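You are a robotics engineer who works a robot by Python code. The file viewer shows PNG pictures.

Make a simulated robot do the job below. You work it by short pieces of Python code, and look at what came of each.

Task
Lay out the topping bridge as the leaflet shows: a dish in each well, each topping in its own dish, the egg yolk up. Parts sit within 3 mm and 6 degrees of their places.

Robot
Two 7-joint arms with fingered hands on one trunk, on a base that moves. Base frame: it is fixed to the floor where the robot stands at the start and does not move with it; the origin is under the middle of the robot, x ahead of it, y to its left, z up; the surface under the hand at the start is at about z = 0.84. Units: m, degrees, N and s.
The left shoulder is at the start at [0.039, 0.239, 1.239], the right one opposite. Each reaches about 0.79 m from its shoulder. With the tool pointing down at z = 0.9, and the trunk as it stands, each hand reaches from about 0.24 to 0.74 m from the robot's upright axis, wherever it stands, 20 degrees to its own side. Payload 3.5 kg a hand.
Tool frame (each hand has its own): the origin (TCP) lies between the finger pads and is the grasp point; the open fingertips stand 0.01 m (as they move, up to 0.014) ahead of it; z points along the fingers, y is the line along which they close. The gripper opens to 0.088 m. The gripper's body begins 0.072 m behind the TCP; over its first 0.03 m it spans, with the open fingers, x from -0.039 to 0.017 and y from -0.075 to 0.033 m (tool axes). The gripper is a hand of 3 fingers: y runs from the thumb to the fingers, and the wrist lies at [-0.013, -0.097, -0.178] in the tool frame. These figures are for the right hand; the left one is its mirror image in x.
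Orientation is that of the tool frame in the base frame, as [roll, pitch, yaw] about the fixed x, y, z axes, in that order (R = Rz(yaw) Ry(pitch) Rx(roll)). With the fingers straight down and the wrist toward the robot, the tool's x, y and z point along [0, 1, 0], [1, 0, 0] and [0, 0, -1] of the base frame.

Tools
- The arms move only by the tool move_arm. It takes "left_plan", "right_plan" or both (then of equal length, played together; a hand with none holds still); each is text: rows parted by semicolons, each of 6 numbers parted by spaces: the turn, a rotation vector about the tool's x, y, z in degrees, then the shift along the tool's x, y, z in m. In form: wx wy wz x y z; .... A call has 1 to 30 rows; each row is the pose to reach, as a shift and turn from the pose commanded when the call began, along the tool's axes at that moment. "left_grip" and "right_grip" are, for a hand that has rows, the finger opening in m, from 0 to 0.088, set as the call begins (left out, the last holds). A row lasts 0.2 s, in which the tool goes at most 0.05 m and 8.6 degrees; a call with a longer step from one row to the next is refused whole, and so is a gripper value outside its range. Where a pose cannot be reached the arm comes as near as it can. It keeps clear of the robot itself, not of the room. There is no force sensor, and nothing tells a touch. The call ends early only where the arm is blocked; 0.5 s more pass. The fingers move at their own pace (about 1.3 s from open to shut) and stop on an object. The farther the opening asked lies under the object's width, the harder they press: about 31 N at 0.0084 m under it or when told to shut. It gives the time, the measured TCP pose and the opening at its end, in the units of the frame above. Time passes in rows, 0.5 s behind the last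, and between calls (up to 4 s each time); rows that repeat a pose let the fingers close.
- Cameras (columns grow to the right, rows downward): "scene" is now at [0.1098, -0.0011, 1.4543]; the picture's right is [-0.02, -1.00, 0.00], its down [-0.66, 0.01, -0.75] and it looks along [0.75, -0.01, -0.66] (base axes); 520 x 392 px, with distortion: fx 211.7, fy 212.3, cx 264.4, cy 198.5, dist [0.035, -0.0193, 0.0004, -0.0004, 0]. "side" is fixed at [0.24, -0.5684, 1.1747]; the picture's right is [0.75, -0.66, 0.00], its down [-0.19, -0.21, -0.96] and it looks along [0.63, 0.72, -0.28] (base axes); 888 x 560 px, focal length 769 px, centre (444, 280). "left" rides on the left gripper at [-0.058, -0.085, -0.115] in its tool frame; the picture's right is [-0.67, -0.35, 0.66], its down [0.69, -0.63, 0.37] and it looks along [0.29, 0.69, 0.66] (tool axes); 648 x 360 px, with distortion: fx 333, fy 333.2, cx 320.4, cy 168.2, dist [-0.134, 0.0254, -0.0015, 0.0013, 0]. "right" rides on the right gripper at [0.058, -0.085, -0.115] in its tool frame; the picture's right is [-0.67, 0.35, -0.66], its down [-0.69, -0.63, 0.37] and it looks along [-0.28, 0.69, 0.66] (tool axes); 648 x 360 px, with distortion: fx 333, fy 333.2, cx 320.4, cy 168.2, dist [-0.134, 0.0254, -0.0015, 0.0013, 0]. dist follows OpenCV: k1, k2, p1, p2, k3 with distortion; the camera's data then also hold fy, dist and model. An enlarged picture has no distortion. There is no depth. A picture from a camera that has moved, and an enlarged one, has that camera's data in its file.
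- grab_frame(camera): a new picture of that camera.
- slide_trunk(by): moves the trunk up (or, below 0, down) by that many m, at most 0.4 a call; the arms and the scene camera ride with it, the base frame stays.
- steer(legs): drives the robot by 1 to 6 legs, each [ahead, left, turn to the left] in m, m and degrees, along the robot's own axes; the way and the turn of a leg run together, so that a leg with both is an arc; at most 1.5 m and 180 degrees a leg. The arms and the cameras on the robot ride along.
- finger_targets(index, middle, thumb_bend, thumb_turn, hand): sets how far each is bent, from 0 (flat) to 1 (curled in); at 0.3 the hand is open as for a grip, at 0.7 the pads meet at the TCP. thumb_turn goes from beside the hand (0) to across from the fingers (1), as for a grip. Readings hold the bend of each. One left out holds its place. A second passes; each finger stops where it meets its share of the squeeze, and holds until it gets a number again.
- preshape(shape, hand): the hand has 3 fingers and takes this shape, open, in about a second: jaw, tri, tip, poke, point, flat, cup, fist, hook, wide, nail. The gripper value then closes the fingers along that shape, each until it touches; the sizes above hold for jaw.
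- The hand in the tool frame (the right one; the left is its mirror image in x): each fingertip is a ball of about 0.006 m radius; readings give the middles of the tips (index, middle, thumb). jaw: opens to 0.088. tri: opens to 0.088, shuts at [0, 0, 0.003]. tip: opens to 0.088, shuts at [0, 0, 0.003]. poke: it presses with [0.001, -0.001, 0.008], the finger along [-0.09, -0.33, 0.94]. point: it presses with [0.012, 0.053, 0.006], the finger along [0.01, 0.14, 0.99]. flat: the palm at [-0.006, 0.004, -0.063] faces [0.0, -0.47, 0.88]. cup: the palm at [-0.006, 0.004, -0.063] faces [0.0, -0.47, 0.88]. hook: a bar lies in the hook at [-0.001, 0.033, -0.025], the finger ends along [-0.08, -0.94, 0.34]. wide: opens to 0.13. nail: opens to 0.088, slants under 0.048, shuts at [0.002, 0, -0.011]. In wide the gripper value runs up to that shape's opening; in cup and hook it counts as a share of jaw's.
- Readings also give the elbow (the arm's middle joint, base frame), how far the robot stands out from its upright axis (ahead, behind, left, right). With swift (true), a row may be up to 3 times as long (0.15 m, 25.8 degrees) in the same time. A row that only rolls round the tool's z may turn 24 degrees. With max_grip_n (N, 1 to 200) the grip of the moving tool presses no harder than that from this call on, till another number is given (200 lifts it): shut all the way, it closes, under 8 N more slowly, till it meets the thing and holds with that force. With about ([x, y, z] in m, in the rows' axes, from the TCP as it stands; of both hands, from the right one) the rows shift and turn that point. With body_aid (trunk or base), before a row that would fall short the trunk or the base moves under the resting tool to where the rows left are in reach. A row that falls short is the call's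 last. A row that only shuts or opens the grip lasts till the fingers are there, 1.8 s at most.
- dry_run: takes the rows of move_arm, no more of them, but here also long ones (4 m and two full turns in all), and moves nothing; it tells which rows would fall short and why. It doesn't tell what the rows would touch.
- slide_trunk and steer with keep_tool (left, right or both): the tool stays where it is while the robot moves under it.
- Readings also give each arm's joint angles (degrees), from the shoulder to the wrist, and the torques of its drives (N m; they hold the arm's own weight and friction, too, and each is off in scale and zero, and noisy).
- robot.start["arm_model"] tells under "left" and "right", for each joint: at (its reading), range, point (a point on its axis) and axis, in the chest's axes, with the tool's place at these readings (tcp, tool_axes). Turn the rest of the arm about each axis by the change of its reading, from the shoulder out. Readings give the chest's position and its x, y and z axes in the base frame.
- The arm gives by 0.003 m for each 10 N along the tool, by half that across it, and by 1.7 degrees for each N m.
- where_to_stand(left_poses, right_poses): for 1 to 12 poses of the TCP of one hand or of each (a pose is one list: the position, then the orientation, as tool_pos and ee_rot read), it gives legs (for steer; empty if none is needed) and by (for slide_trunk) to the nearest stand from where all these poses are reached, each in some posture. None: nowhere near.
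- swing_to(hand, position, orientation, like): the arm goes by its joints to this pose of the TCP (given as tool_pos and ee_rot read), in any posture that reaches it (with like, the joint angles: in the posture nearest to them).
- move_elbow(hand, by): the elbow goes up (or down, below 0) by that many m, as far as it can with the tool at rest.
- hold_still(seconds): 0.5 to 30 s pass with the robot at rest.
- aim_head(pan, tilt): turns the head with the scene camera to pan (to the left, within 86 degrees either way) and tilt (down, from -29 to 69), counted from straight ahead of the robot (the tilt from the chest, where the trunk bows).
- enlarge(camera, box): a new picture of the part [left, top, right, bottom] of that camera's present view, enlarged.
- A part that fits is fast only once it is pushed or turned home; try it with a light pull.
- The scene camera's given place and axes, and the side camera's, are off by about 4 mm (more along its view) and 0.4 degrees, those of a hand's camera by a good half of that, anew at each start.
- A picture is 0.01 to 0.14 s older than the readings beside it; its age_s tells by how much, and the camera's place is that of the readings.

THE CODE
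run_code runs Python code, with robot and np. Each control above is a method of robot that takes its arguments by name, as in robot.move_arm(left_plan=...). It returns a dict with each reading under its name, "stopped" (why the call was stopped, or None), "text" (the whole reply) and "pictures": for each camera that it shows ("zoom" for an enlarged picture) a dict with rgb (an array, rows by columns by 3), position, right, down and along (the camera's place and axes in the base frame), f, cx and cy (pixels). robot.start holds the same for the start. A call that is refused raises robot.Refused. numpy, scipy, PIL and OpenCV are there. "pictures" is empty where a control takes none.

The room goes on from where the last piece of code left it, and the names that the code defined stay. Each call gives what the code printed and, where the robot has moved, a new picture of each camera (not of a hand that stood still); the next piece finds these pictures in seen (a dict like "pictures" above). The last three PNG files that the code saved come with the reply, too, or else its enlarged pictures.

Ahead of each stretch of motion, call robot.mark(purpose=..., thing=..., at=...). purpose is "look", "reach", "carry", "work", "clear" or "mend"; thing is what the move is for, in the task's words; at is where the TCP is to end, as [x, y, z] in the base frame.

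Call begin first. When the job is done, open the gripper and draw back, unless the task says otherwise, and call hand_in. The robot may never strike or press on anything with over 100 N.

Request:
begin()

```text
The code runs in /workdir/runs/start0.
time_s: 0.0
left_tool_pos: [0.4927, 0.2514, 1.053]
left_ee_rot: [-179.9, -0.1, 90.0]
left_width: 0.0876
left_shape: jaw
left_bend: [0.3, 0.3, 0.3, 0.97]
left_fingertips: [[-0.0047, 0.0493, 0.0013], [0.0093, 0.0492, 0.0033], [0.0004, -0.0499, 0.0013]]
left_joint angles: [37.2, 46.1, -15.0, 117.1, 79.7, -119.7, 79.7]
left_joint torques: [9.91, 5.18, 3.34, 1.82, -0.35, -0.09, 0.25]
left_elbow: [0.2137, 0.4289, 1.085]
right_tool_pos: [0.4854, -0.1331, 1.1484]
right_ee_rot: [-179.9, 0.0, 90.0]
right_width: 0.0878
right_shape: jaw
right_bend: [0.3, 0.3, 0.3, 0.97]
right_fingertips: [[0.0051, 0.0489, 0.002], [-0.0087, 0.0497, 0.0029], [0.0003, -0.05, 0.0014]]
right_joint angles: [101.3, 64.3, -81.5, 117.1, -135.8, 88.9, -126.4]
right_joint torques: [14.09, 3.93, 6.1, -0.86, -0.21, -0.27, -0.02]
right_elbow: [0.2722, -0.409, 1.3488]
trunk travel left (down, up): [-0.313, 0.142]
robot x, y, heading: [-0.0019, 0.0016, 0.2]
stands out: [0.557, 0.23, 0.507, 0.478]
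chest position: [-0.0107, 0.0001, 1.2376]
chest axes: [[0.9983, 0.0, -0.0577], [0.0, 1.0, -0.0003], [0.0577, 0.0003, 0.9983]]
head pan, tilt: [-1.0, 38.1]
at 0 s; pictures: scene, right, left, side
```

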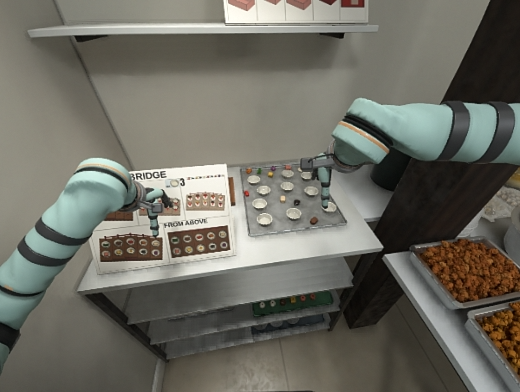

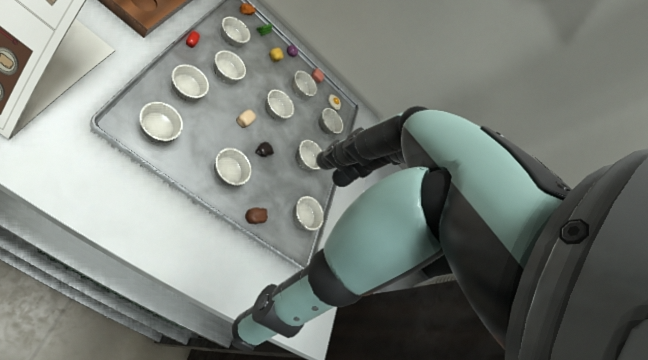

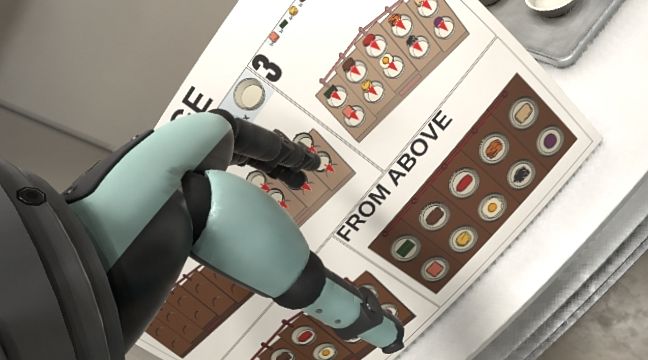

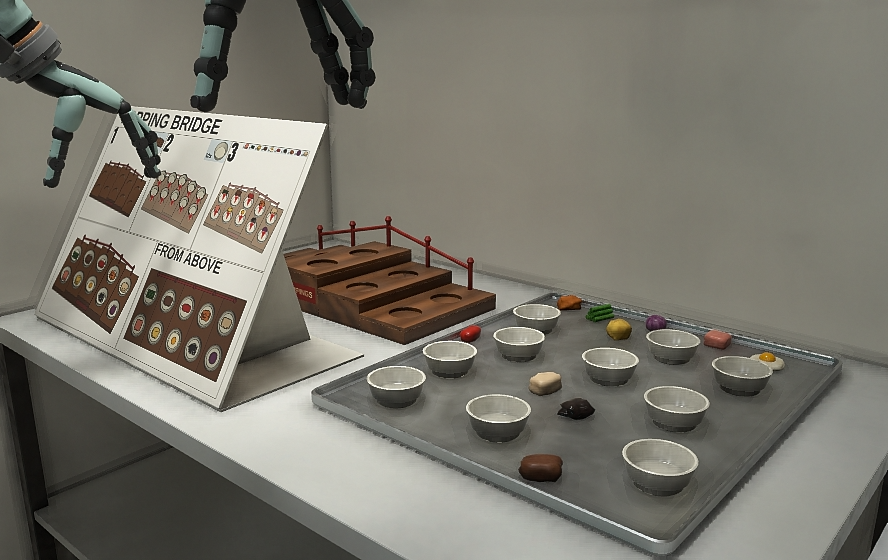

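```python
from PIL import Image
import cv2, os
print(os.getcwd())
for k,v in robot.start.items():
    if k not in('pictures','text'): print(k, v)
for k,v in robot.start['pictures'].items():
    print(k,{a:b for a,b in v.items() if a!='rgb'})
def zoom(cam,box,name=None):
    r=robot.enlarge(camera=cam,box=box)
    p=r['pictures']['zoom']
    if name: Image.fromarray(p['rgb']).save(name)
    return p
z1=zoom('side',[20,90,340,420],'z1.png')
z2=zoom('left',[350,50,610,310],'z2.png')
z3=zoom('left',[200,0,480,200],'z3.png')
print({a:b for a,b in z1.items() if a!='rgb'}, z1['rgb'].shape)
```

```text
/workdir/runs/start0
stopped None
time_s 0.0
left_tool_pos [0.4927, 0.2514, 1.053]
left_ee_rot [-179.9, -0.1, 90.0]
left_width 0.0876
left_shape jaw
left_bend [0.3, 0.3, 0.3, 0.97]
left_fingertips [[-0.0047, 0.0493, 0.0013], [0.0093, 0.0492, 0.0033], [0.0004, -0.0499, 0.0013]]
left_joint angles [37.2, 46.1, -15.0, 117.1, 79.7, -119.7, 79.7]
left_joint torques [9.91, 5.18, 3.34, 1.82, -0.35, -0.09, 0.25]
left_elbow [0.2137, 0.4289, 1.085]
right_tool_pos [0.4854, -0.1331, 1.1484]
right_ee_rot [-179.9, 0.0, 90.0]
right_width 0.0878
right_shape jaw
right_bend [0.3, 0.3, 0.3, 0.97]
right_fingertips [[0.0051, 0.0489, 0.002], [-0.0087, 0.0497, 0.0029], [0.0003, -0.05, 0.0014]]
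right_joint angles [101.3, 64.3, -81.5, 117.1, -135.8, 88.9, -126.4]
right_joint torques [14.09, 3.93, 6.1, -0.86, -0.21, -0.27, -0.02]
right_elbow [0.2722, -0.409, 1.3488]
trunk travel left (down, up) [-0.313, 0.142]
robot x, y, heading [-0.0019, 0.0016, 0.2]
stands out [0.557, 0.23, 0.507, 0.478]
chest position [-0.0107, 0.0001, 1.2376]
chest axes [[0.9983, 0.0, -0.0577], [0.0, 1.0, -0.0003], [0.0577, 0.0003, 0.9983]]
head pan, tilt [-1.0, 38.1]
arm_model {'left': {'at': [37.15, 46.07, -14.97, 117.14, 79.73, -119.69, 79.7], 'range': [[-66.0, 170.0], [-23.0, 147.0], [-147.0, 147.0], [2.0, 144.0], [-164.0, 164.0], [-164.0, 164.0], [-172.0, 172.0]], 'point': [[0.0367, 0.1727, 0.0011], [0.0487, 0.2388, 0.005], [0.0966, 0.2992, -0.0422], [0.2328, 0.4296, -0.1408], [0.3041, 0.3849, -0.0948], [0.4032, 0.2635, 0.0203], [0.4388, 0.2636, -0.0216]], 'axis': [[0.0008, -0.9553, -0.2958], [0.7955, -0.1786, 0.579], [-0.5302, -0.6678, 0.5225], [0.0779, -0.652, -0.7543], [-0.5095, 0.6243, -0.5922], [-0.973, -0.1551, -0.171], [-0.6479, -0.0003, 0.7618]], 'slides': [False, False, False, False, False, False, False], 'tcp': [0.5104, 0.2509, -0.1515], 'tool_axes': [[-0.0003, 1.0, 0.0001], [0.9983, 0.0003, 0.059], [0.059, 0.0001, -0.9983]]}, 'right': {'at': [101.31, 64.26, -81.53, 117.09, -135.77, 88.89, -126.43], 'range': [[-66.0, 170.0], [-23.0, 147.0], [-147.0, 147.0], [2.0, 144.0], [-164.0, 164.0], [-164.0, 164.0], [-172.0, 172.0]], 'point': [[0.0367, -0.1734, 0.001], [0.0562, -0.2337, 0.0238], [0.1165, -0.2934, 0.055], [0.2767, -0.4115, 0.1301], [0.3305, -0.3321, 0.1318], [0.3893, -0.1476, 0.1145], [0.4249, -0.1475, 0.0726]], 'axis': [[-0.0008, -0.9554, 0.2952], [0.1986, -0.2895, -0.9364], [0.667, -0.6601, 0.3456], [-0.3022, 0.1842, 0.9353], [0.3026, 0.949, -0.0892], [-0.2071, 0.515, -0.8318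], [0.6476, 0.0008, -0.762]], 'slides': [False, False, False, False, False, False, False], 'tcp': [0.4964, -0.1347, -0.0574], 'tool_axes': [[-0.0001, 1.0, 0.001], [0.9983, 0.0001, 0.0586], [0.0586, 0.001, -0.9983]]}}
scene {'position': array([ 1.0980e-01, -1.1000e-03,  1.4543e+00]), 'right': array([-0.0166, -0.9999,  0.0012]), 'down': array([-0.661 ,  0.01  , -0.7503]), 'along': array([ 0.7502, -0.0133, -0.661 ]), 'f': 211.7, 'cx': 264.4, 'cy': 198.5, 'fy': 212.3, 'dist': array([ 0.035 , -0.0193,  0.0004, -0.0004,  0.    ]), 'model': 'radial', 'age_s': 0.038}
right {'position': array([ 0.399 , -0.0747,  1.2627]), 'right': array([ 0.3502, -0.6691,  0.6555]), 'down': array([-0.6298, -0.6862, -0.364 ]), 'along': array([ 0.6934, -0.2853, -0.6617]), 'f': 333.0, 'cx': 320.4, 'cy': 168.2, 'fy': 333.2, 'dist': array([-0.134 ,  0.0254, -0.0015,  0.0013,  0.    ]), 'model': 'radial', 'age_s': 0.035}
left {'position': array([0.4083, 0.194 , 1.17  ]), 'right': array([-0.3492, -0.6699, -0.6552]), 'down': array([-0.6303,  0.6853, -0.3649]), 'along': array([ 0.6935,  0.2856, -0.6614]), 'f': 333.0, 'cx': 320.4, 'cy': 168.2, 'fy': 333.2, 'dist': array([-0.134 ,  0.0254, -0.0015,  0.0013,  0.    ]), 'model': 'radial', 'age_s': 0.034}
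side {'position': array([ 0.24  , -0.5684,  1.1747]), 'right': array([ 0.7549, -0.6558,  0.    ]), 'down': array([-0.1854, -0.2134, -0.9592]), 'along': array([ 0.6291,  0.7241, -0.2827]), 'f': 769.3, 'cx': 444.0, 'cy': 280.0, 'age_s': 0.09}
{'position': array([ 0.24  , -0.5684,  1.1747]), 'right': array([ 0.7549, -0.6558,  0.    ]), 'down': array([-0.1854, -0.2134, -0.9592]), 'along': array([ 0.6291,  0.7241, -0.2827]), 'f': 1305.5, 'cx': 753.5, 'cy': 322.4, 'age_s': 0.09} (560, 888, 3)
at 0 s; pictures: z1.png, z2.png, z3.png
```

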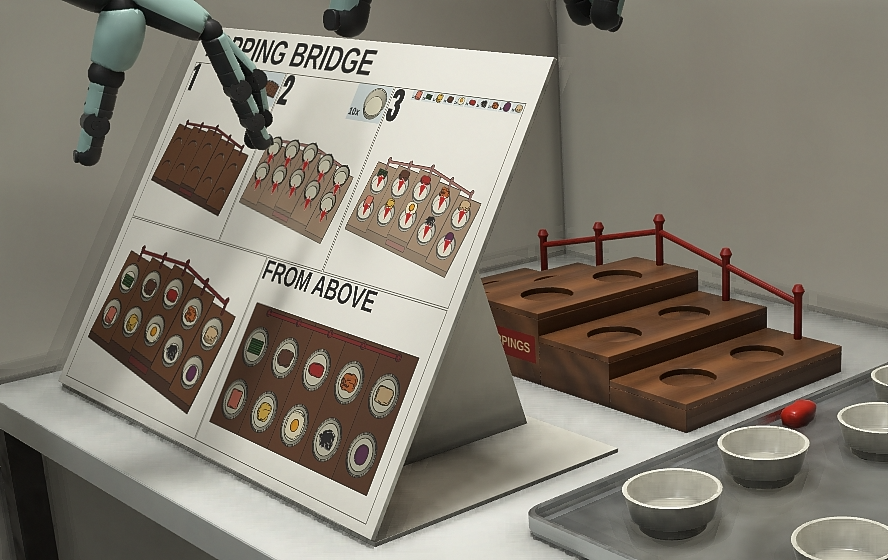

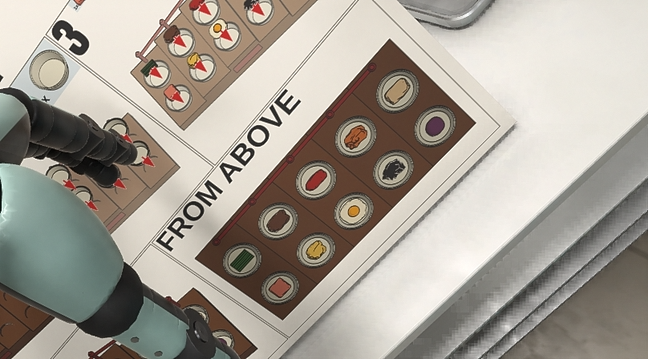

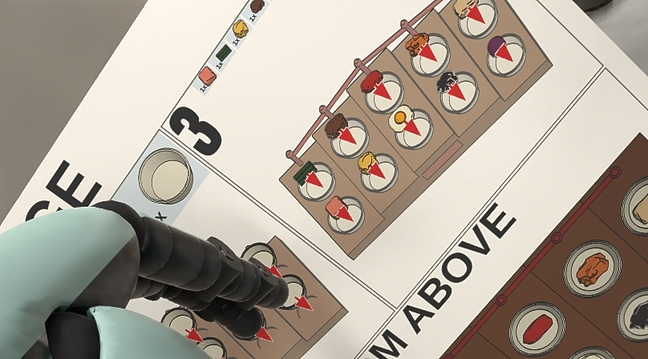

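```python
z1=zoom('left',[380,160,520,300],'z1.png')
z2=zoom('left',[460,70,590,200],'z2.png')
z3=zoom('side',[115,250,265,400],'z3.png')
```

```text
at 0 s; pictures: z1.png, z2.png, z3.png
```

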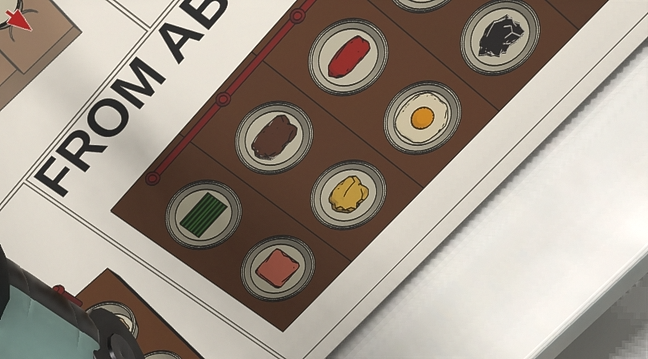

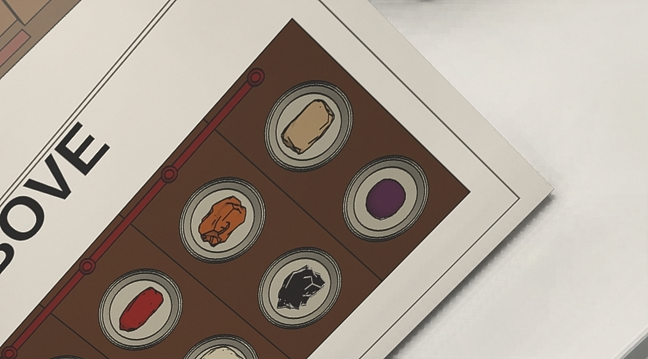

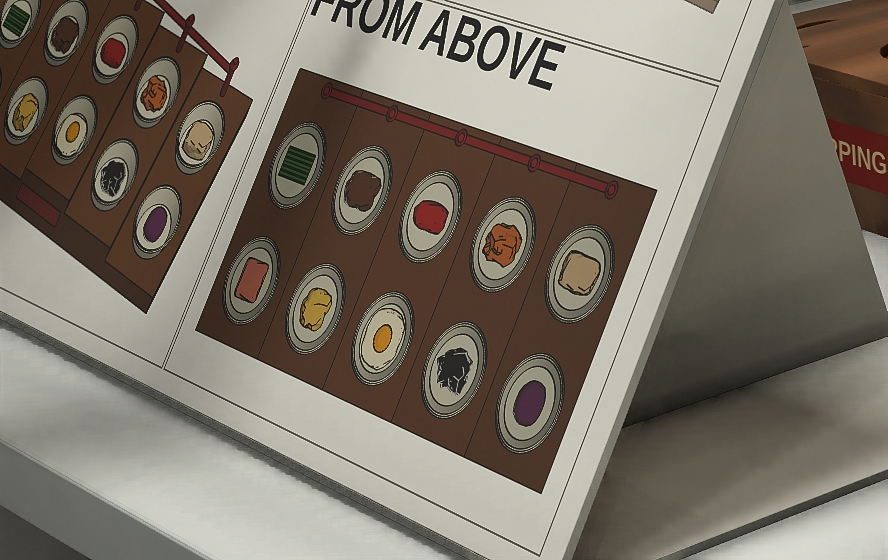

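```python
z1=zoom('side',[530,270,810,400],'z1.png')
z2=zoom('side',[430,310,650,500],'z2.png')
z3=zoom('right',[130,0,370,240],'z3.png')
```

```text
at 0 s; pictures: z1.png, z2.png, z3.png
```

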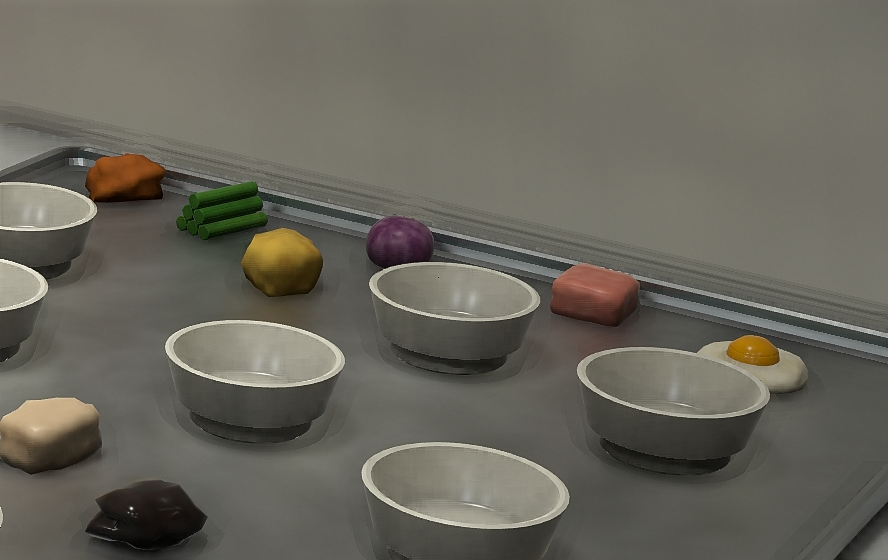

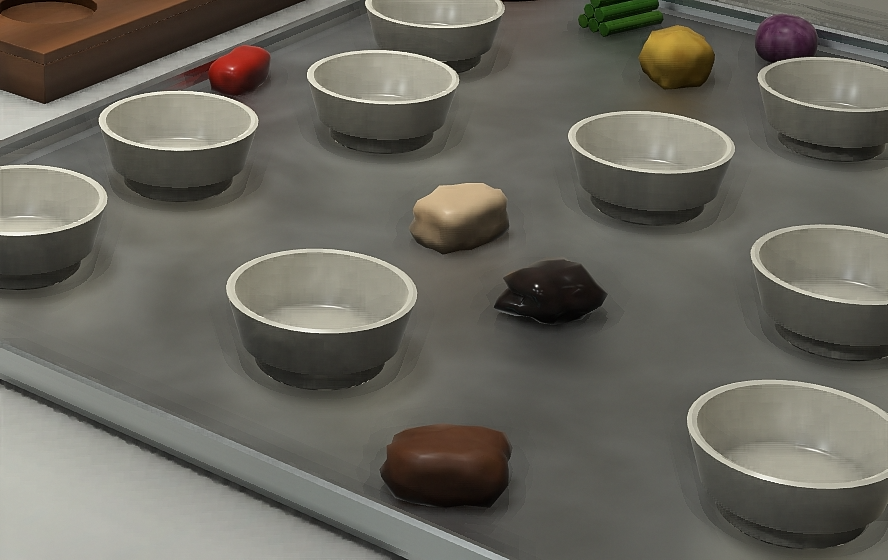

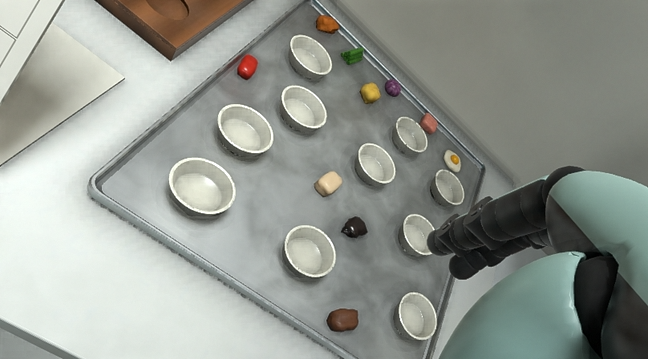

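```python
z1=zoom('scene',[225,140,365,250],'z1.png')
z2=zoom('scene',[70,130,260,290],'z2.png')
z3=zoom('side',[270,200,510,355],'z3.png')
```

```text
at 0 s; pictures: z1.png, z2.png, z3.png
```

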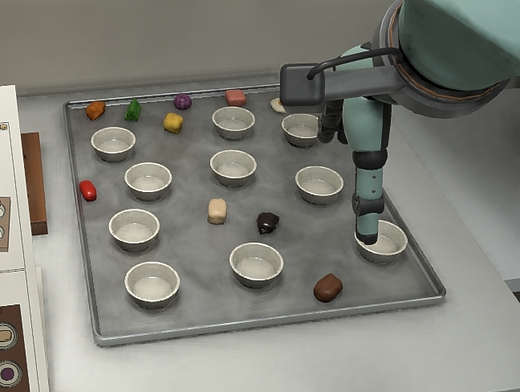

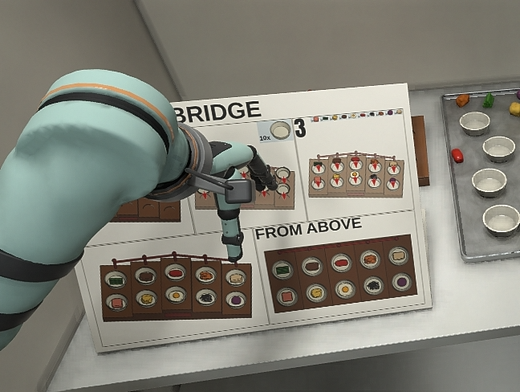

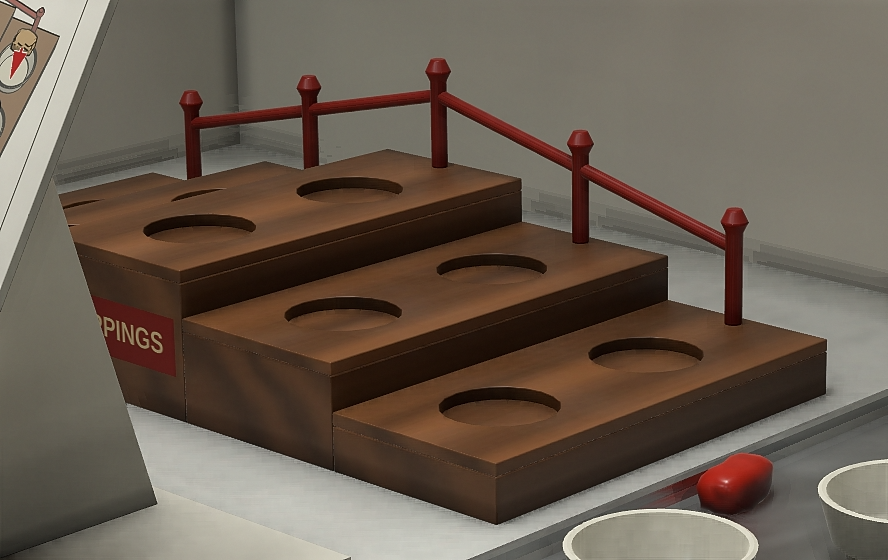

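```python
from scipy.spatial.transform import Rotation as Rot
from scipy.optimize import least_squares
def camR(p): 
    R=np.array([p['right'],p['down'],p['along']],float)
    u,s,vt=np.linalg.svd(R); return u@vt
def Kd(p):
    K=np.array([[p['f'],0,p['cx']],[0,p.get('fy',p['f']),p['cy']],[0,0,1.]])
    d=np.array(p['dist'],float) if 'dist' in p else np.zeros(5)
    return K,d
def proj(p,X):
    X=np.atleast_2d(np.array(X,float)); K,d=Kd(p)
    c=(X-p['position'])@camR(p).T
    x=c[:,0]/c[:,2]; y=c[:,1]/c[:,2]; r2=x*x+y*y
    k=1+d[0]*r2+d[1]*r2**2+d[4]*r2**3
    xd=x*k+2*d[2]*x*y+d[3]*(r2+2*x*x); yd=y*k+d[2]*(r2+2*y*y)+2*d[3]*x*y
    return np.stack([K[0,0]*xd+K[0,2],K[1,1]*yd+K[1,2]],1)
def ray(p,uv):
    K,d=Kd(p); uv=np.atleast_2d(np.array(uv,float))
    n=cv2.undistortPointsIter(uv.reshape(-1,1,2),K,d,None,None,(3,50,1e-9)).reshape(-1,2) if hasattr(cv2,'undistortPointsIter') else cv2.undistortPoints(uv.reshape(-1,1,2),K,d).reshape(-1,2)
    v=np.c_[n,np.ones(len(n))]@camR(p)
    return v/np.linalg.norm(v,axis=1)[:,None]
def onz(p,uv,z):
    v=ray(p,uv); t=(z-p['position'][2])/v[:,2]
    return p['position']+v*t[:,None]
def tri(obs):
    A=np.zeros((3,3));b=np.zeros(3)
    for p,uv in obs:
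        v=ray(p,uv)[0];M=np.eye(3)-np.outer(v,v);A+=M;b+=M@p['position']
    X=np.linalg.solve(A,b)
    return X,[float(np.linalg.norm(np.cross(X-p['position'],ray(p,uv)[0]))) for p,uv in obs]
S0=robot.start['pictures']
zs=zoom('side',[115,250,265,400])
src=np.float32([[299,68],[657,190],[542,494],[195,331]])
W,H=1500,700
M=cv2.getPerspectiveTransform(src,np.float32([[30,30],[W-30,30],[W-30,H-30],[30,H-30]]))
Image.fromarray(cv2.warpPerspective(zs['rgb'],M,(W,H),flags=cv2.INTER_CUBIC)).save('r1.png')
zl=zoom('left',[360,65,585,315],'z2.png')
zl3=zoom('left',[255,0,315,55],'z3.png')
```

```text
at 0 s; pictures: r1.png, z2.png, z3.png
```

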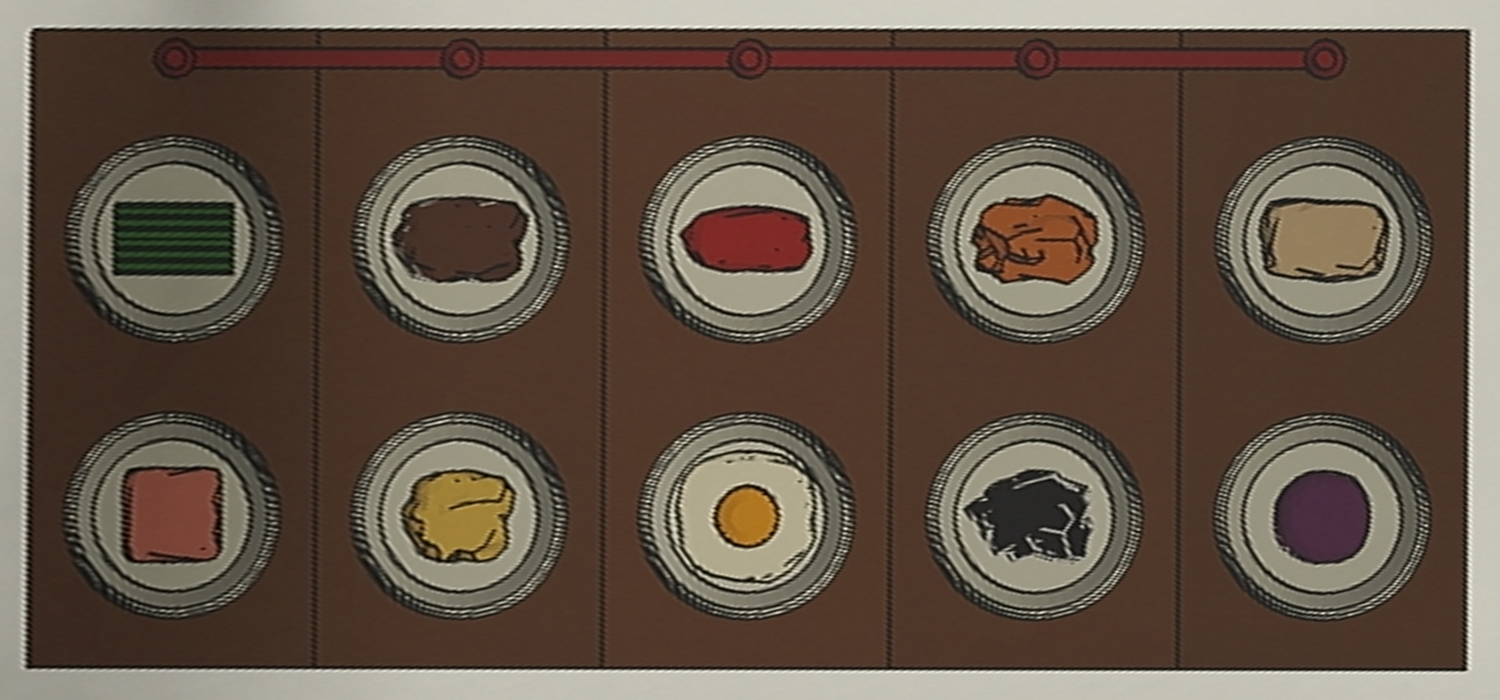

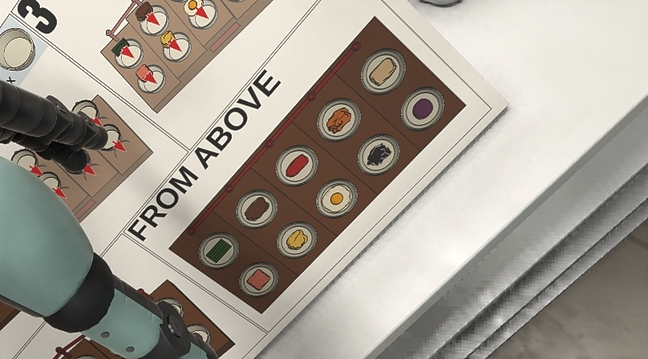

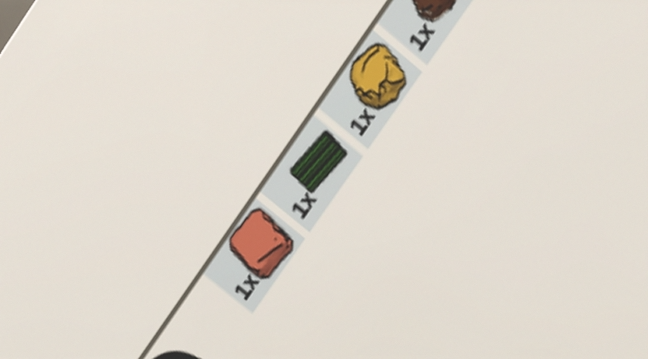

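```python
zb=zoom('side',[270,200,510,355])
zr=zoom('right',[130,0,370,240])
zsc=zoom('scene',[225,140,365,250])
zrb=zoom('right',[60,0,220,90],'z1.png')
sd=S0['side']
# dishes: side px, right zoom px, scene zoom px
dd={'A':((396,377),(201,186),(152,281)),'B':((449.5,350),(245,128),(134,227)),'C':((519,335.5),(303,106),(148,178)),'D':((537,311.5),(311,55),(113,141)),
'E':((498,407),(309,251),(256,261)),'F':((610,357),(376,163),(233,164)),'G':((673,338),(411,134),(233,120)),'H':((742,367),(449,187),(303,126)),'I':((676.5,398),(417,234),(319,181)),'J':((660,456),(416,315),(381,239))}
for k,(a,b,c) in dd.items():
    X,e=tri([(sd,a),(zr,b),(zsc,c)]); print(k,X.round(4),np.round(e,4))
X,e=tri([(zb,(497,464)),(zr,(172,50)),(zsc,(31,221))]);print('bridge front right top',X,e)
X,e=tri([(zb,(497,523)),(zr,(171,60)),(zsc,(32,236))]);print('bridge front right bot',X,e)
```

```text
A [ 0.658  -0.0122  0.8696] [0.0028 0.0023 0.0007]
B [0.7444 0.0067 0.869 ] [0.0033 0.0016 0.0017]
C [ 0.8333 -0.0101  0.8681] [0.0037 0.0023 0.0014]
D [0.9111 0.0335 0.8676] [0.0039 0.0024 0.0019]
E [ 0.6865 -0.1247  0.8692] [0.003  0.0025 0.0006]
F [ 0.8584 -0.1169  0.8682] [0.0036 0.0028 0.0008]
G [ 0.9585 -0.127   0.8667] [0.0042 0.0023 0.0019]
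H [ 0.9417 -0.219   0.8664] [0.0034 0.0026 0.0008]
I [ 0.8244 -0.2175  0.8668] [0.0046 0.0049 0.0014]
J [ 0.7237 -0.2686  0.8664] [0.0037 0.003  0.0026]
bridge front right top [0.77195157 0.12067841 0.85223616] [0.006194895410673528, 0.010110926611917112, 0.008150118475482311]
bridge front right bot [0.77409339 0.12166628 0.83064678] [0.005428090770327289, 0.009354464203475592, 0.009000068966629167]
at 0 s; pictures: z1.png
```

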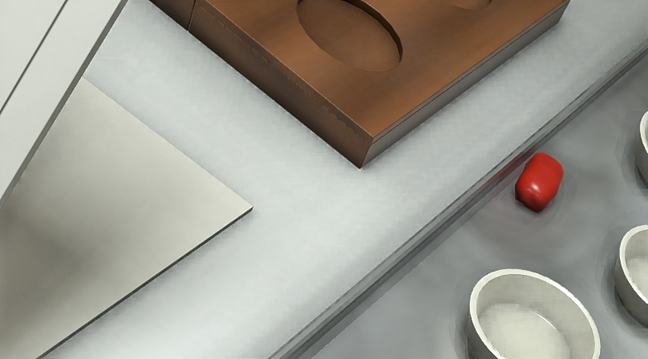

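```python
sc=S0['scene']
Image.fromarray(cv2.resize(sc['rgb'],None,fx=3,fy=3,interpolation=cv2.INTER_CUBIC)).save('z1.png')
print('table corners',onz(sc,[(77,291),(383,248),(337,167)],0.84))
print('side table edge',onz(sd,[(0,327),(440,560),(885,540)],0.84))
print('leaflet top right',tri([(sd,(327,124)),(sc,(226,164))]))
print('leaflet bottom right',tri([(sd,(219,409)),(sc,(236,255)),(S0['left'],(601,143))]))
print('leaflet bottom left',tri([(sd,(36,315)),(sc,(97,274))]))
print('leaflet base back right',onz(sd,[(363,356)],0.842), onz(zrb,[(252,208)],0.842))
for nm,uv in dict(fr_bot=(497,523),br_bot=(827,394),s1=(333,471),s2=(185,421)).items(): print(nm,onz(zb,[uv],0.84))
print(tri([(zb,(497,523)),(zrb,(361,168))]),tri([(zb,(497,464)),(zrb,(372,139))]))
print('wall foot',onz(sd,[(860,362),(560,290),(335,237)],0.84))
print('right table',onz(sc,[(383,255),(465,391)],0.84),onz(sc,[(383,255),(465,391)],0.75))
print('floor',onz(sc,[(166,362),(335,331),(352,329),(375,326)],0.0))
```

```text
table corners [[ 0.41070916  0.53679301  0.84      ]
 [ 0.54352642 -0.41808652  0.84      ]
 [ 1.05101434 -0.39927014  0.84      ]]
side table edge [[ 0.41854351  0.50012266  0.84      ]
 [ 0.53542556 -0.22414749  0.84      ]
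 [ 0.79105347 -0.41616594  0.84      ]]
leaflet top right (array([0.66858012, 0.10631854, 1.10520004]), [0.0011544035016006749, 0.001154403501600499])
leaflet bottom right (array([0.52050269, 0.0882486 , 0.84256679]), [0.0015158343510833115, 0.0018293145413060376, 0.0020473951954621157])
leaflet bottom left (array([0.46201394, 0.50616634, 0.84413944]), [0.000932897986298723, 0.0009328979862987047])
leaflet base back right [[0.70828553 0.11213317 0.842     ]] [[0.70555478 0.1090891  0.842     ]]
fr_bot [[0.76940044 0.11276119 0.84      ]]
br_bot [[0.94639162 0.13652192 0.84      ]]
s1 [[0.75710768 0.18949658 0.84      ]]
s2 [[0.74670438 0.26886123 0.84      ]]
(array([0.76170495, 0.10481966, 0.84339629]), [0.0014499575898497782, 0.0014499575898499963]) (array([0.76123345, 0.10470209, 0.86357622]), [0.0021861465486398583, 0.0021861465486397095])
wall foot [[ 1.12473995 -0.26692794  0.84      ]
 [ 1.0796897   0.13742228  0.84      ]
 [ 1.01799179  0.64276542  0.84      ]]
right table [[ 0.51577485 -0.40584598  0.84      ]
 [ 0.1730475  -0.4370397   0.84      ]] [[ 0.5752535  -0.4651446   0.75      ]
 [ 0.18231378 -0.50090845  0.75      ]]
floor [[ 0.41398346  0.53244447  0.        ]
 [ 0.54693005 -0.43695726  0.        ]
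 [ 0.55647231 -0.54301464  0.        ]
 [ 0.5712446  -0.68917799  0.        ]]
at 0 s; pictures: z1.png
```

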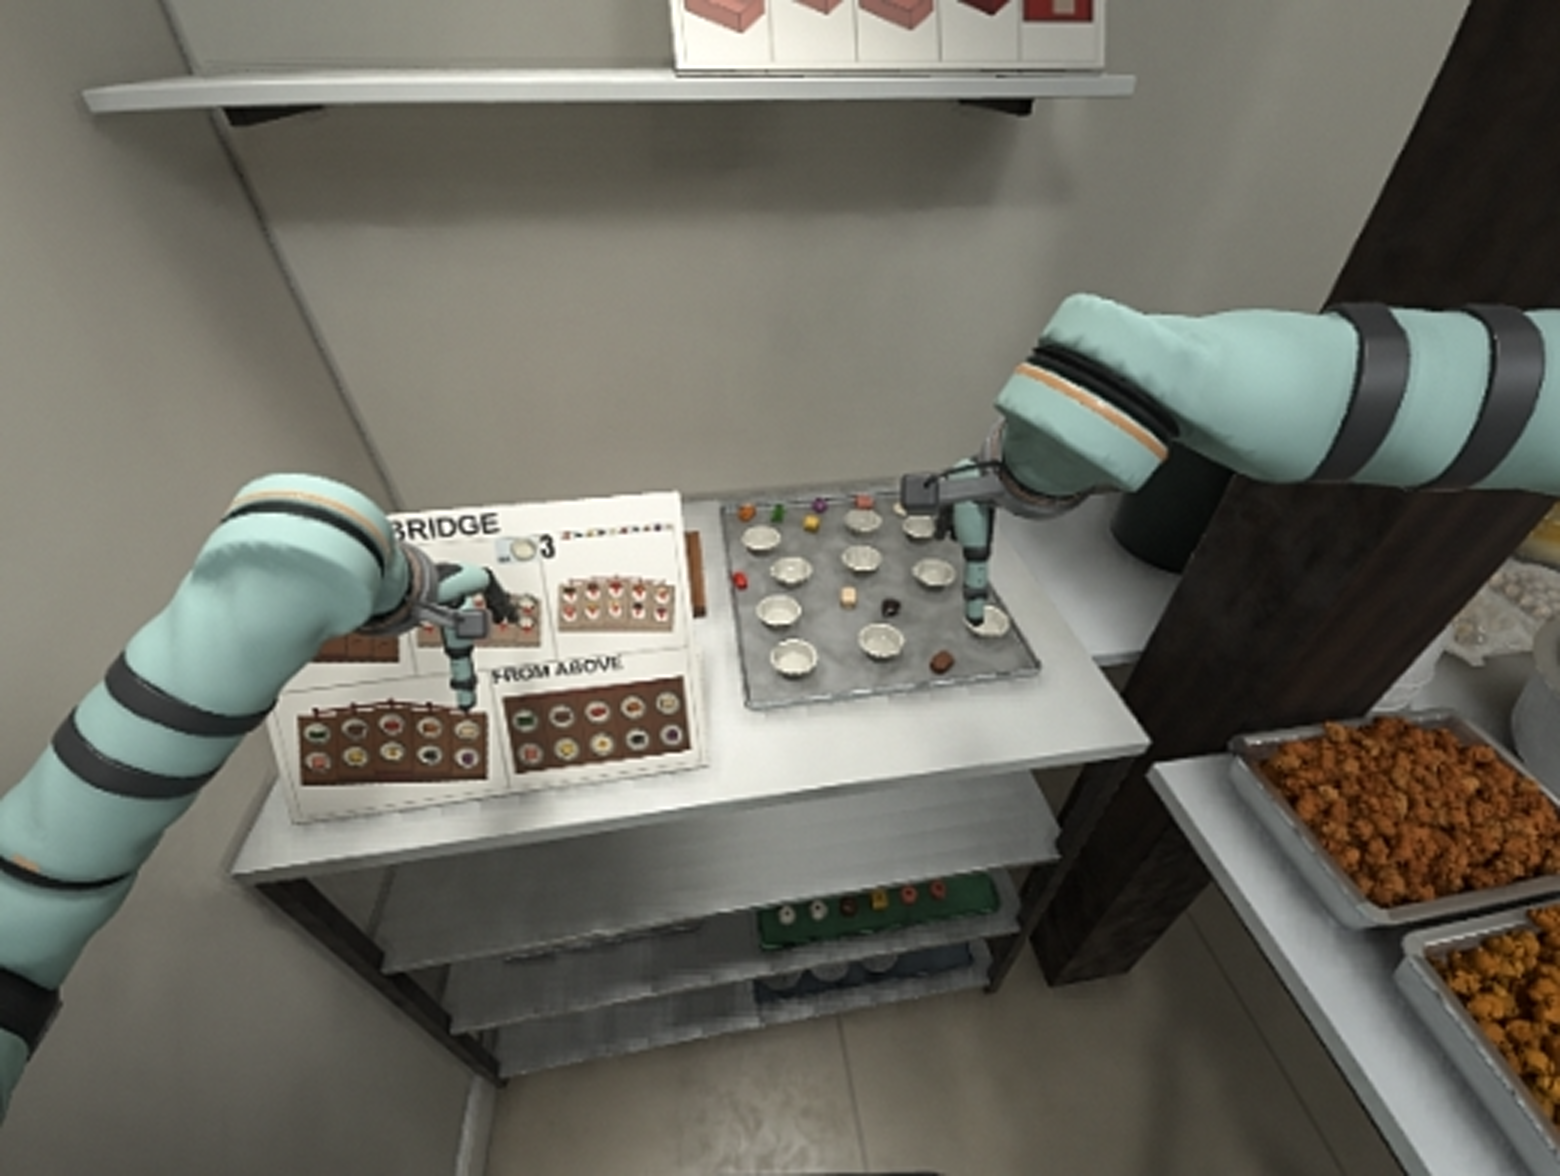

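```python
AM=robot.start['arm_model']
def fk_chest(hand,q):
    m=AM[hand]; R=np.eye(3); t=np.zeros(3); pts=[]; axs=[]
    for i in range(7):
        a=np.array(m['axis'][i]);a=a/np.linalg.norm(a);p=np.array(m['point'][i])
        pts.append(R@p+t); axs.append(R@a)
        Ri=Rot.from_rotvec(a*np.radians(q[i]-m['at'][i])).as_matrix()
        t=R@(p-Ri@p)+t; R=R@Ri
    return R@np.array(m['tcp'])+t, R@np.array(m['tool_axes']).T, np.array(pts), np.array(axs)
for h in('left','right'):
    p,R,pts,axs=fk_chest(h,[0,0,0,0,0,0,0]); print(h,p.round(3)); print(R.round(3)); print(np.c_[pts,axs].round(3))
def eul(R): return Rot.from_matrix(R).as_euler('xyz',degrees=True)
def Rm(e): return Rot.from_euler('xyz',e,degrees=True).as_matrix()
for nm,kw in dict(a=dict(right_poses=[[1.0,-0.12,0.85,180,0,90]]),b=dict(left_poses=[[0.83,0.48,0.87,180,0,90]]),c=dict(right_poses=[[0.83,0.48,0.87,180,0,180]]),d=dict(right_poses=[[1.0,-0.12,0.85,180,0,90],[0.83,0.48,0.87,180,0,180]]),e=dict(left_poses=[[0.83,0.48,0.87,180,0,180]])).items():
    try:
        r=robot.where_to_stand(**kw); print(nm,r['text'])
    except Exception as ex: print(nm,ex)
```

```text
left [ 0.009  0.228 -0.786]
[[-0.   0.8 -0.6]
 [ 1.   0.  -0. ]
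 [ 0.  -0.6 -0.8]]
[[ 0.037  0.173  0.001  0.001 -0.955 -0.296]
 [ 0.037  0.24   0.001  1.     0.     0.003]
 [ 0.037  0.24  -0.089 -0.003 -0.     1.   ]
 [ 0.066  0.24  -0.3    0.    -1.    -0.   ]
 [ 0.038  0.24  -0.392 -0.003 -0.     1.   ]
 [ 0.038  0.24  -0.586 -0.001 -0.866  0.5  ]
 [ 0.038  0.24  -0.641 -0.003 -0.     1.   ]]
right [ 0.009 -0.228 -0.787]
[[ 0.     0.8   -0.6  ]
 [ 1.     0.     0.001]
 [ 0.001 -0.6   -0.8  ]]
[[ 0.037 -0.173  0.001 -0.001 -0.955  0.295]
 [ 0.037 -0.241  0.001 -1.     0.    -0.003]
 [ 0.037 -0.241 -0.089  0.003  0.    -1.   ]
 [ 0.066 -0.241 -0.3   -0.    -1.    -0.   ]
 [ 0.038 -0.241 -0.392  0.003  0.001 -1.   ]
 [ 0.038 -0.24  -0.586  0.001 -0.866 -0.501]
 [ 0.038 -0.24  -0.641  0.003  0.001 -1.   ]]
a legs: [[0.225, -0.075, 0.0], [0.0, 0.0, 15.0]]
by: -0.3
b legs: [[0.15, 0.15, 0.0]]
by: -0.3
c legs: [[0.15, 0.15, 0.0], [0.0, 0.0, 60.0]]
by: -0.3
d legs: [[0.225, 0.0, 0.0], [0.0, 0.0, 90.0]]
by: -0.2
e legs: [[0.15, 0.15, 0.0], [0.0, 0.0, -15.0]]
by: -0.3
at 0 s; pictures: scene, side
```

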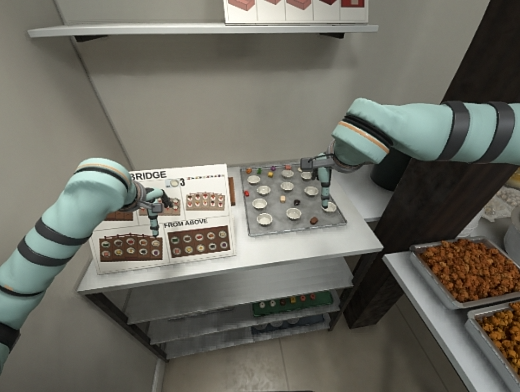

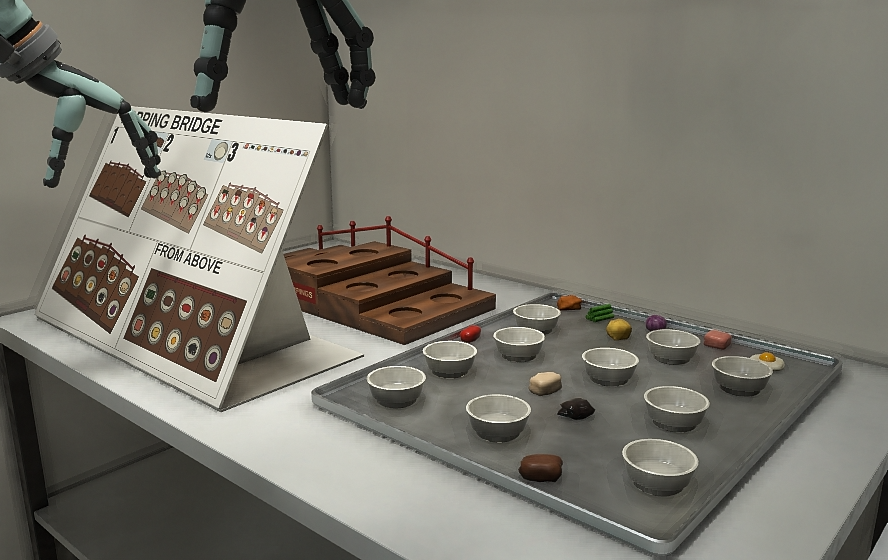

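```python
st=robot.start
def rowto(p0,R0,p,R):
    w=Rot.from_matrix(R0.T@R).as_rotvec(degrees=True); d=R0.T@(np.array(p)-p0)
    return ' '.join(f'{v:.3f}' for v in w)+' '+' '.join(f'{v:.5f}' for v in d)
p0=np.array(st['right_tool_pos']);R0=Rm(st['right_ee_rot'])
for z in (0.86,1.0,1.15):
  for x in (0.65,0.7,0.75,0.8,0.85,0.9,0.95):
    r=robot.dry_run(right_plan=rowto(p0,R0,[x,-0.24,z],R0))
    print(x,z,r['text'][:500].replace('\n',' | '))
print({k:v for k,v in r.items() if k not in('pictures','text')})
```

```text
reach with the trunk moved by -0.1 m; with body_aid the robot looks for a place from which the rows are in reach) | right fingertips at the last pose, as now bent (base frame): [[0.748, -0.236, 0.86], [0.749, -0.25, 0.859], [0.649, -0.241, 0.861]]
0.75 0.86 right hand would fall short: row 1 (row 1: joint 7 at its end (1 is at the shoulder); short by 0.064 m and 0.0 degrees; the last pose is in reach with the trunk moved by -0.2 m; with body_aid the robot looks for a place from which the rows are in reach) | right fingertips at the last pose, as now bent (base frame): [[0.798, -0.236, 0.86], [0.799, -0.25, 0.859], [0.699, -0.241, 0.861]]
0.8 0.86 right hand would fall short: row 1 (row 1: joint 7 at its end (1 is at the shoulder); short by 0.115 m and 0.0 degrees; the last pose is in reach with the trunk moved by -0.3 m; with body_aid the robot looks for a place from which the rows are in reach) | right fingertips at the last pose, as now bent (base frame): [[0.848, -0.236, 0.86], [0.849, -0.25, 0.859], [0.749, -0.241, 0.861]]
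0.85 0.86 right hand would fall short: row 1 (row 1: joint 7 at its end (1 is at the shoulder); short by 0.166 m and 0.0 degrees; the last pose is in reach with the trunk moved by -0.3 m; with body_aid the robot looks for a place from which the rows are in reach) | right fingertips at the last pose, as now bent (base frame): [[0.898, -0.236, 0.86], [0.899, -0.25, 0.859], [0.799, -0.241, 0.861]]
0.9 0.86 right hand would fall short: row 1 (row 1: joint 7 at its end (1 is at the shoulder); short by 0.217 m and 0.0 degrees; no clear posture reaches the last pose from here; it does with the base 0.1 m ahead and 0.0 to the left and the trunk moved by -0.3; with body_aid the robot looks for a place from which the rows are in reach) | right fingertips at the last pose, as now bent (base frame): [[0.948, -0.236, 0.86], [0.949, -0.25, 0.859], [0.849, -0.241, 0.861]]
0.95 0.86 right hand would fall short: row 1 (row 1: joint 7 at its end (1 is at the shoulder); short by 0.266 m and 0.0 degrees; no clear posture reaches the last pose from here; it does with the base 0.2 m ahead and 0.0 to the left and the trunk moved by -0.3; with body_aid the robot looks for a place from which the rows are in reach) | right fingertips at the last pose, as now bent (base frame): [[0.998, -0.236, 0.86], [0.999, -0.25, 0.859], [0.899, -0.241, 0.861]]
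0.65 1.0 every row is in reach | right fingertips at the last pose, as now bent (base frame): [[0.698, -0.236, 1.0], [0.699, -0.25, 0.999], [0.599, -0.241, 1.001]]
0.7 1.0 every row is in reach | right fingertips at the last pose, as now bent (base frame): [[0.748, -0.236, 1.0], [0.749, -0.25, 0.999], [0.649, -0.241, 1.001]]
0.75 1.0 right hand would fall short: row 1 (row 1: joint 7 at its end (1 is at the shoulder); short by 0.032 m and 0.0 degrees; the last pose is in reach with the trunk moved by -0.05 m; with body_aid the robot looks for a place from which the rows are in reach) | right fingertips at the last pose, as now bent (base frame): [[0.798, -0.236, 1.0], [0.799, -0.25, 0.999], [0.699, -0.241, 1.001]]
0.8 1.0 right hand would fall short: row 1 (row 1: joint 7 at its end (1 is at the shoulder); short by 0.084 m and 0.0 degrees; the last pose is in reach with the trunk moved by -0.25 m; with body_aid the robot looks for a place from which the rows are in reach) | right fingertips at the last pose, as now bent (base frame): [[0.848, -0.236, 1.0], [0.849, -0.25, 0.999], [0.749, -0.241, 1.001]]
0.85 1.0 right hand would fall short: row 1 (row 1: joint 7 at its end (1 is at the shoulder); short by 0.135 m and 0.0 degrees; no clear posture reaches the last pose from here; it does with the base 0.1 m ahead and 0.0 to the left and the trunk moved by -0.3; with body_aid the robot looks for a place from which the rows are in reach) | right fingertips at the last pose, as now bent (base frame): [[0.898, -0.236, 1.0], [0.899, -0.25, 0.999], [0.799, -0.241, 1.001]]
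0.9 1.0 right hand would fall short: row 1 (row 1: joint 7 at its end (1 is at the shoulder); short by 0.187 m and 0.0 degrees; no clear posture reaches the last pose from here; it does with the base 0.2 m ahead and 0.0 to the left and the trunk moved by -0.15; with body_aid the robot looks for a place from which the rows are in reach) | right fingertips at the last pose, as now bent (base frame): [[0.948, -0.236, 1.0], [0.949, -0.25, 0.999], [0.849, -0.241, 1.001]]
0.95 1.0 right hand would fall short: row 1 (row 1: joint 7 at its end (1 is at the shoulder); short by 0.236 m and 0.0 degrees; no clear posture reaches the last pose from here; it does with the base 0.2 m ahead and 0.0 to the left and the trunk moved by -0.3; with body_aid the robot looks for a place from which the rows are in reach) | right fingertips at the last pose, as now bent (base frame): [[0.998, -0.236, 1.0], [0.999, -0.25, 0.999], [0.899, -0.241, 1.001]]
0.65 1.15 every row is in reach | right fingertips at the last pose, as now bent (base frame): [[0.697, -0.236, 1.15], [0.698, -0.25, 1.149], [0.598, -0.241, 1.151]]
0.7 1.15 every row is in reach | right fingertips at the last pose, as now bent (base frame): [[0.747, -0.236, 1.15], [0.748, -0.25, 1.149], [0.648, -0.241, 1.151]]
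0.75 1.15 right hand would fall short: row 1 (row 1: joint 7 at its end (1 is at the shoulder); short by 0.043 m and 0.0 degrees; no clear posture reaches the last pose from here; it does with the base 0.1 m ahead and 0.0 to the left; it does with the tool turned by [0.0, -30.0, 0.0] degrees about the base axes; with body_aid the robot looks for a place from which the rows are in reach) | right fingertips at the last pose, as now bent (base frame): [[0.797, -0.236, 1.15], [0.798, -0.25, 1.149], [0.698, -0.2
0.8 1.15 right hand would fall short: row 1 (row 1: joint 7 at its end (1 is at the shoulder); short by 0.092 m and 0.0 degrees; no clear posture reaches the last pose from here; it does with the base 0.2 m ahead and 0.0 to the left; with body_aid the robot looks for a place from which the rows are in reach) | right fingertips at the last pose, as now bent (base frame): [[0.847, -0.236, 1.15], [0.848, -0.25, 1.149], [0.748, -0.241, 1.151]]
0.85 1.15 right hand would fall short: row 1 (row 1: joint 7 at its end (1 is at the shoulder); short by 0.14 m and 0.0 degrees; no clear posture reaches the last pose from here; it does with the base 0.2 m ahead and 0.0 to the left; with body_aid the robot looks for a place from which the rows are in reach) | right fingertips at the last pose, as now bent (base frame): [[0.897, -0.236, 1.15], [0.898, -0.25, 1.149], [0.798, -0.241, 1.151]]
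0.9 1.15 right hand would fall short: row 1 (row 1: joint 7 at its end (1 is at the shoulder); short by 0.189 m and 0.0 degrees; no clear posture reaches the last pose from here; it does with the base 0.3 m ahead and 0.0 to the left; with body_aid the robot looks for a place from which the rows are in reach) | right fingertips at the last pose, as now bent (base frame): [[0.947, -0.236, 1.15], [0.948, -0.25, 1.149], [0.848, -0.241, 1.151]]
0.95 1.15 right hand would fall short: row 1 (row 1: joint 7 at its end (1 is at the shoulder); short by 0.237 m and 0.0 degrees; no clear posture reaches the last pose from here; it does with the base 0.3 m ahead and 0.0 to the left; with body_aid the robot looks for a place from which the rows are in reach) | right fingertips at the last pose, as now bent (base frame): [[0.997, -0.236, 1.15], [0.998, -0.25, 1.149], [0.898, -0.241, 1.151]]
{'stopped': None, 'right hand would fall short': 'row 1 (row 1: joint 7 at its end (1 is at the shoulder); short by 0.237 m and 0.0 degrees; no clear posture reaches the last pose from here; it does with the base 0.3 m ahead and 0.0 to the left; with body_aid the robot looks for a place from which the rows are in reach)', 'right fingertips at the last pose, as now bent (base frame)': [[0.997, -0.236, 1.15], [0.998, -0.25, 1.149], [0.898, -0.241, 1.151]]}
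at 0 s; pictures: scene, side
```

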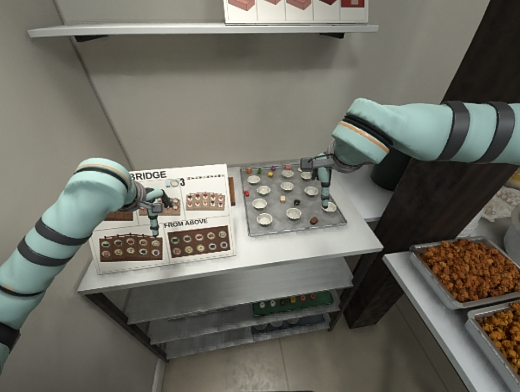

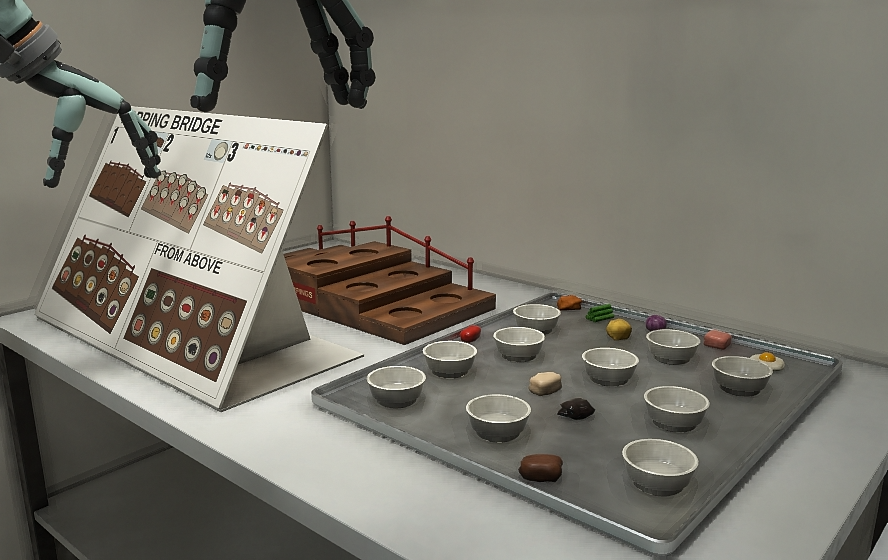

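```python
import time
def fk(hand,q,cp,cR):
    p,R,pts,axs=fk_chest(hand,q)
    return cp+cR@p, cR@R, cp+pts@cR.T, axs@cR.T
cp=np.array(st['chest position']);cR=np.array(st['chest axes']).T
im=cv2.resize(sc['rgb'],None,fx=3,fy=3,interpolation=cv2.INTER_CUBIC).copy()
for h in('left','right'):
    p,R,pts,axs=fk(h,st[h+'_joint angles'],cp,cR); print(h,p,st[h+'_tool_pos'],pts.round(3))
    for X in list(pts[3:])+[p]+[pts[3]*.5+pts[5]*.5]:
        uv=proj(sc,X)[0]; d=(X-sc['position'])@sc['along']
        c=tuple(int(v) for v in (uv+.5)*3-.5)
        cv2.circle(im,c,4,(255,0,0),-1); cv2.circle(im,c,int(0.05/d*sc['f']*3),(255,255,0),1)
Image.fromarray(im).save('z1.png')
z2=zoom('side',[170,0,400,130],'z2.png')
z3=zoom('side',[0,0,200,200],'z3.png')
```

```text
left [0.49035346 0.25121195 1.0570126 ] [0.4927, 0.2514, 1.053] [[0.026 0.173 1.237]
 [0.038 0.239 1.24 ]
 [0.083 0.299 1.19 ]
 [0.214 0.43  1.084]
 [0.288 0.385 1.126]
 [0.393 0.264 1.235]
 [0.426 0.264 1.191]]
right [ 0.48166608 -0.13481191  1.15192562] [0.4854, -0.1331, 1.1484] [[ 0.026 -0.173  1.237]
 [ 0.047 -0.234  1.258]
 [ 0.109 -0.293  1.286]
 [ 0.273 -0.412  1.352]
 [ 0.327 -0.332  1.35 ]
 [ 0.385 -0.148  1.33 ]
 [ 0.418 -0.148  1.286]]
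at 0 s; pictures: z1.png, z2.png, z3.png
```

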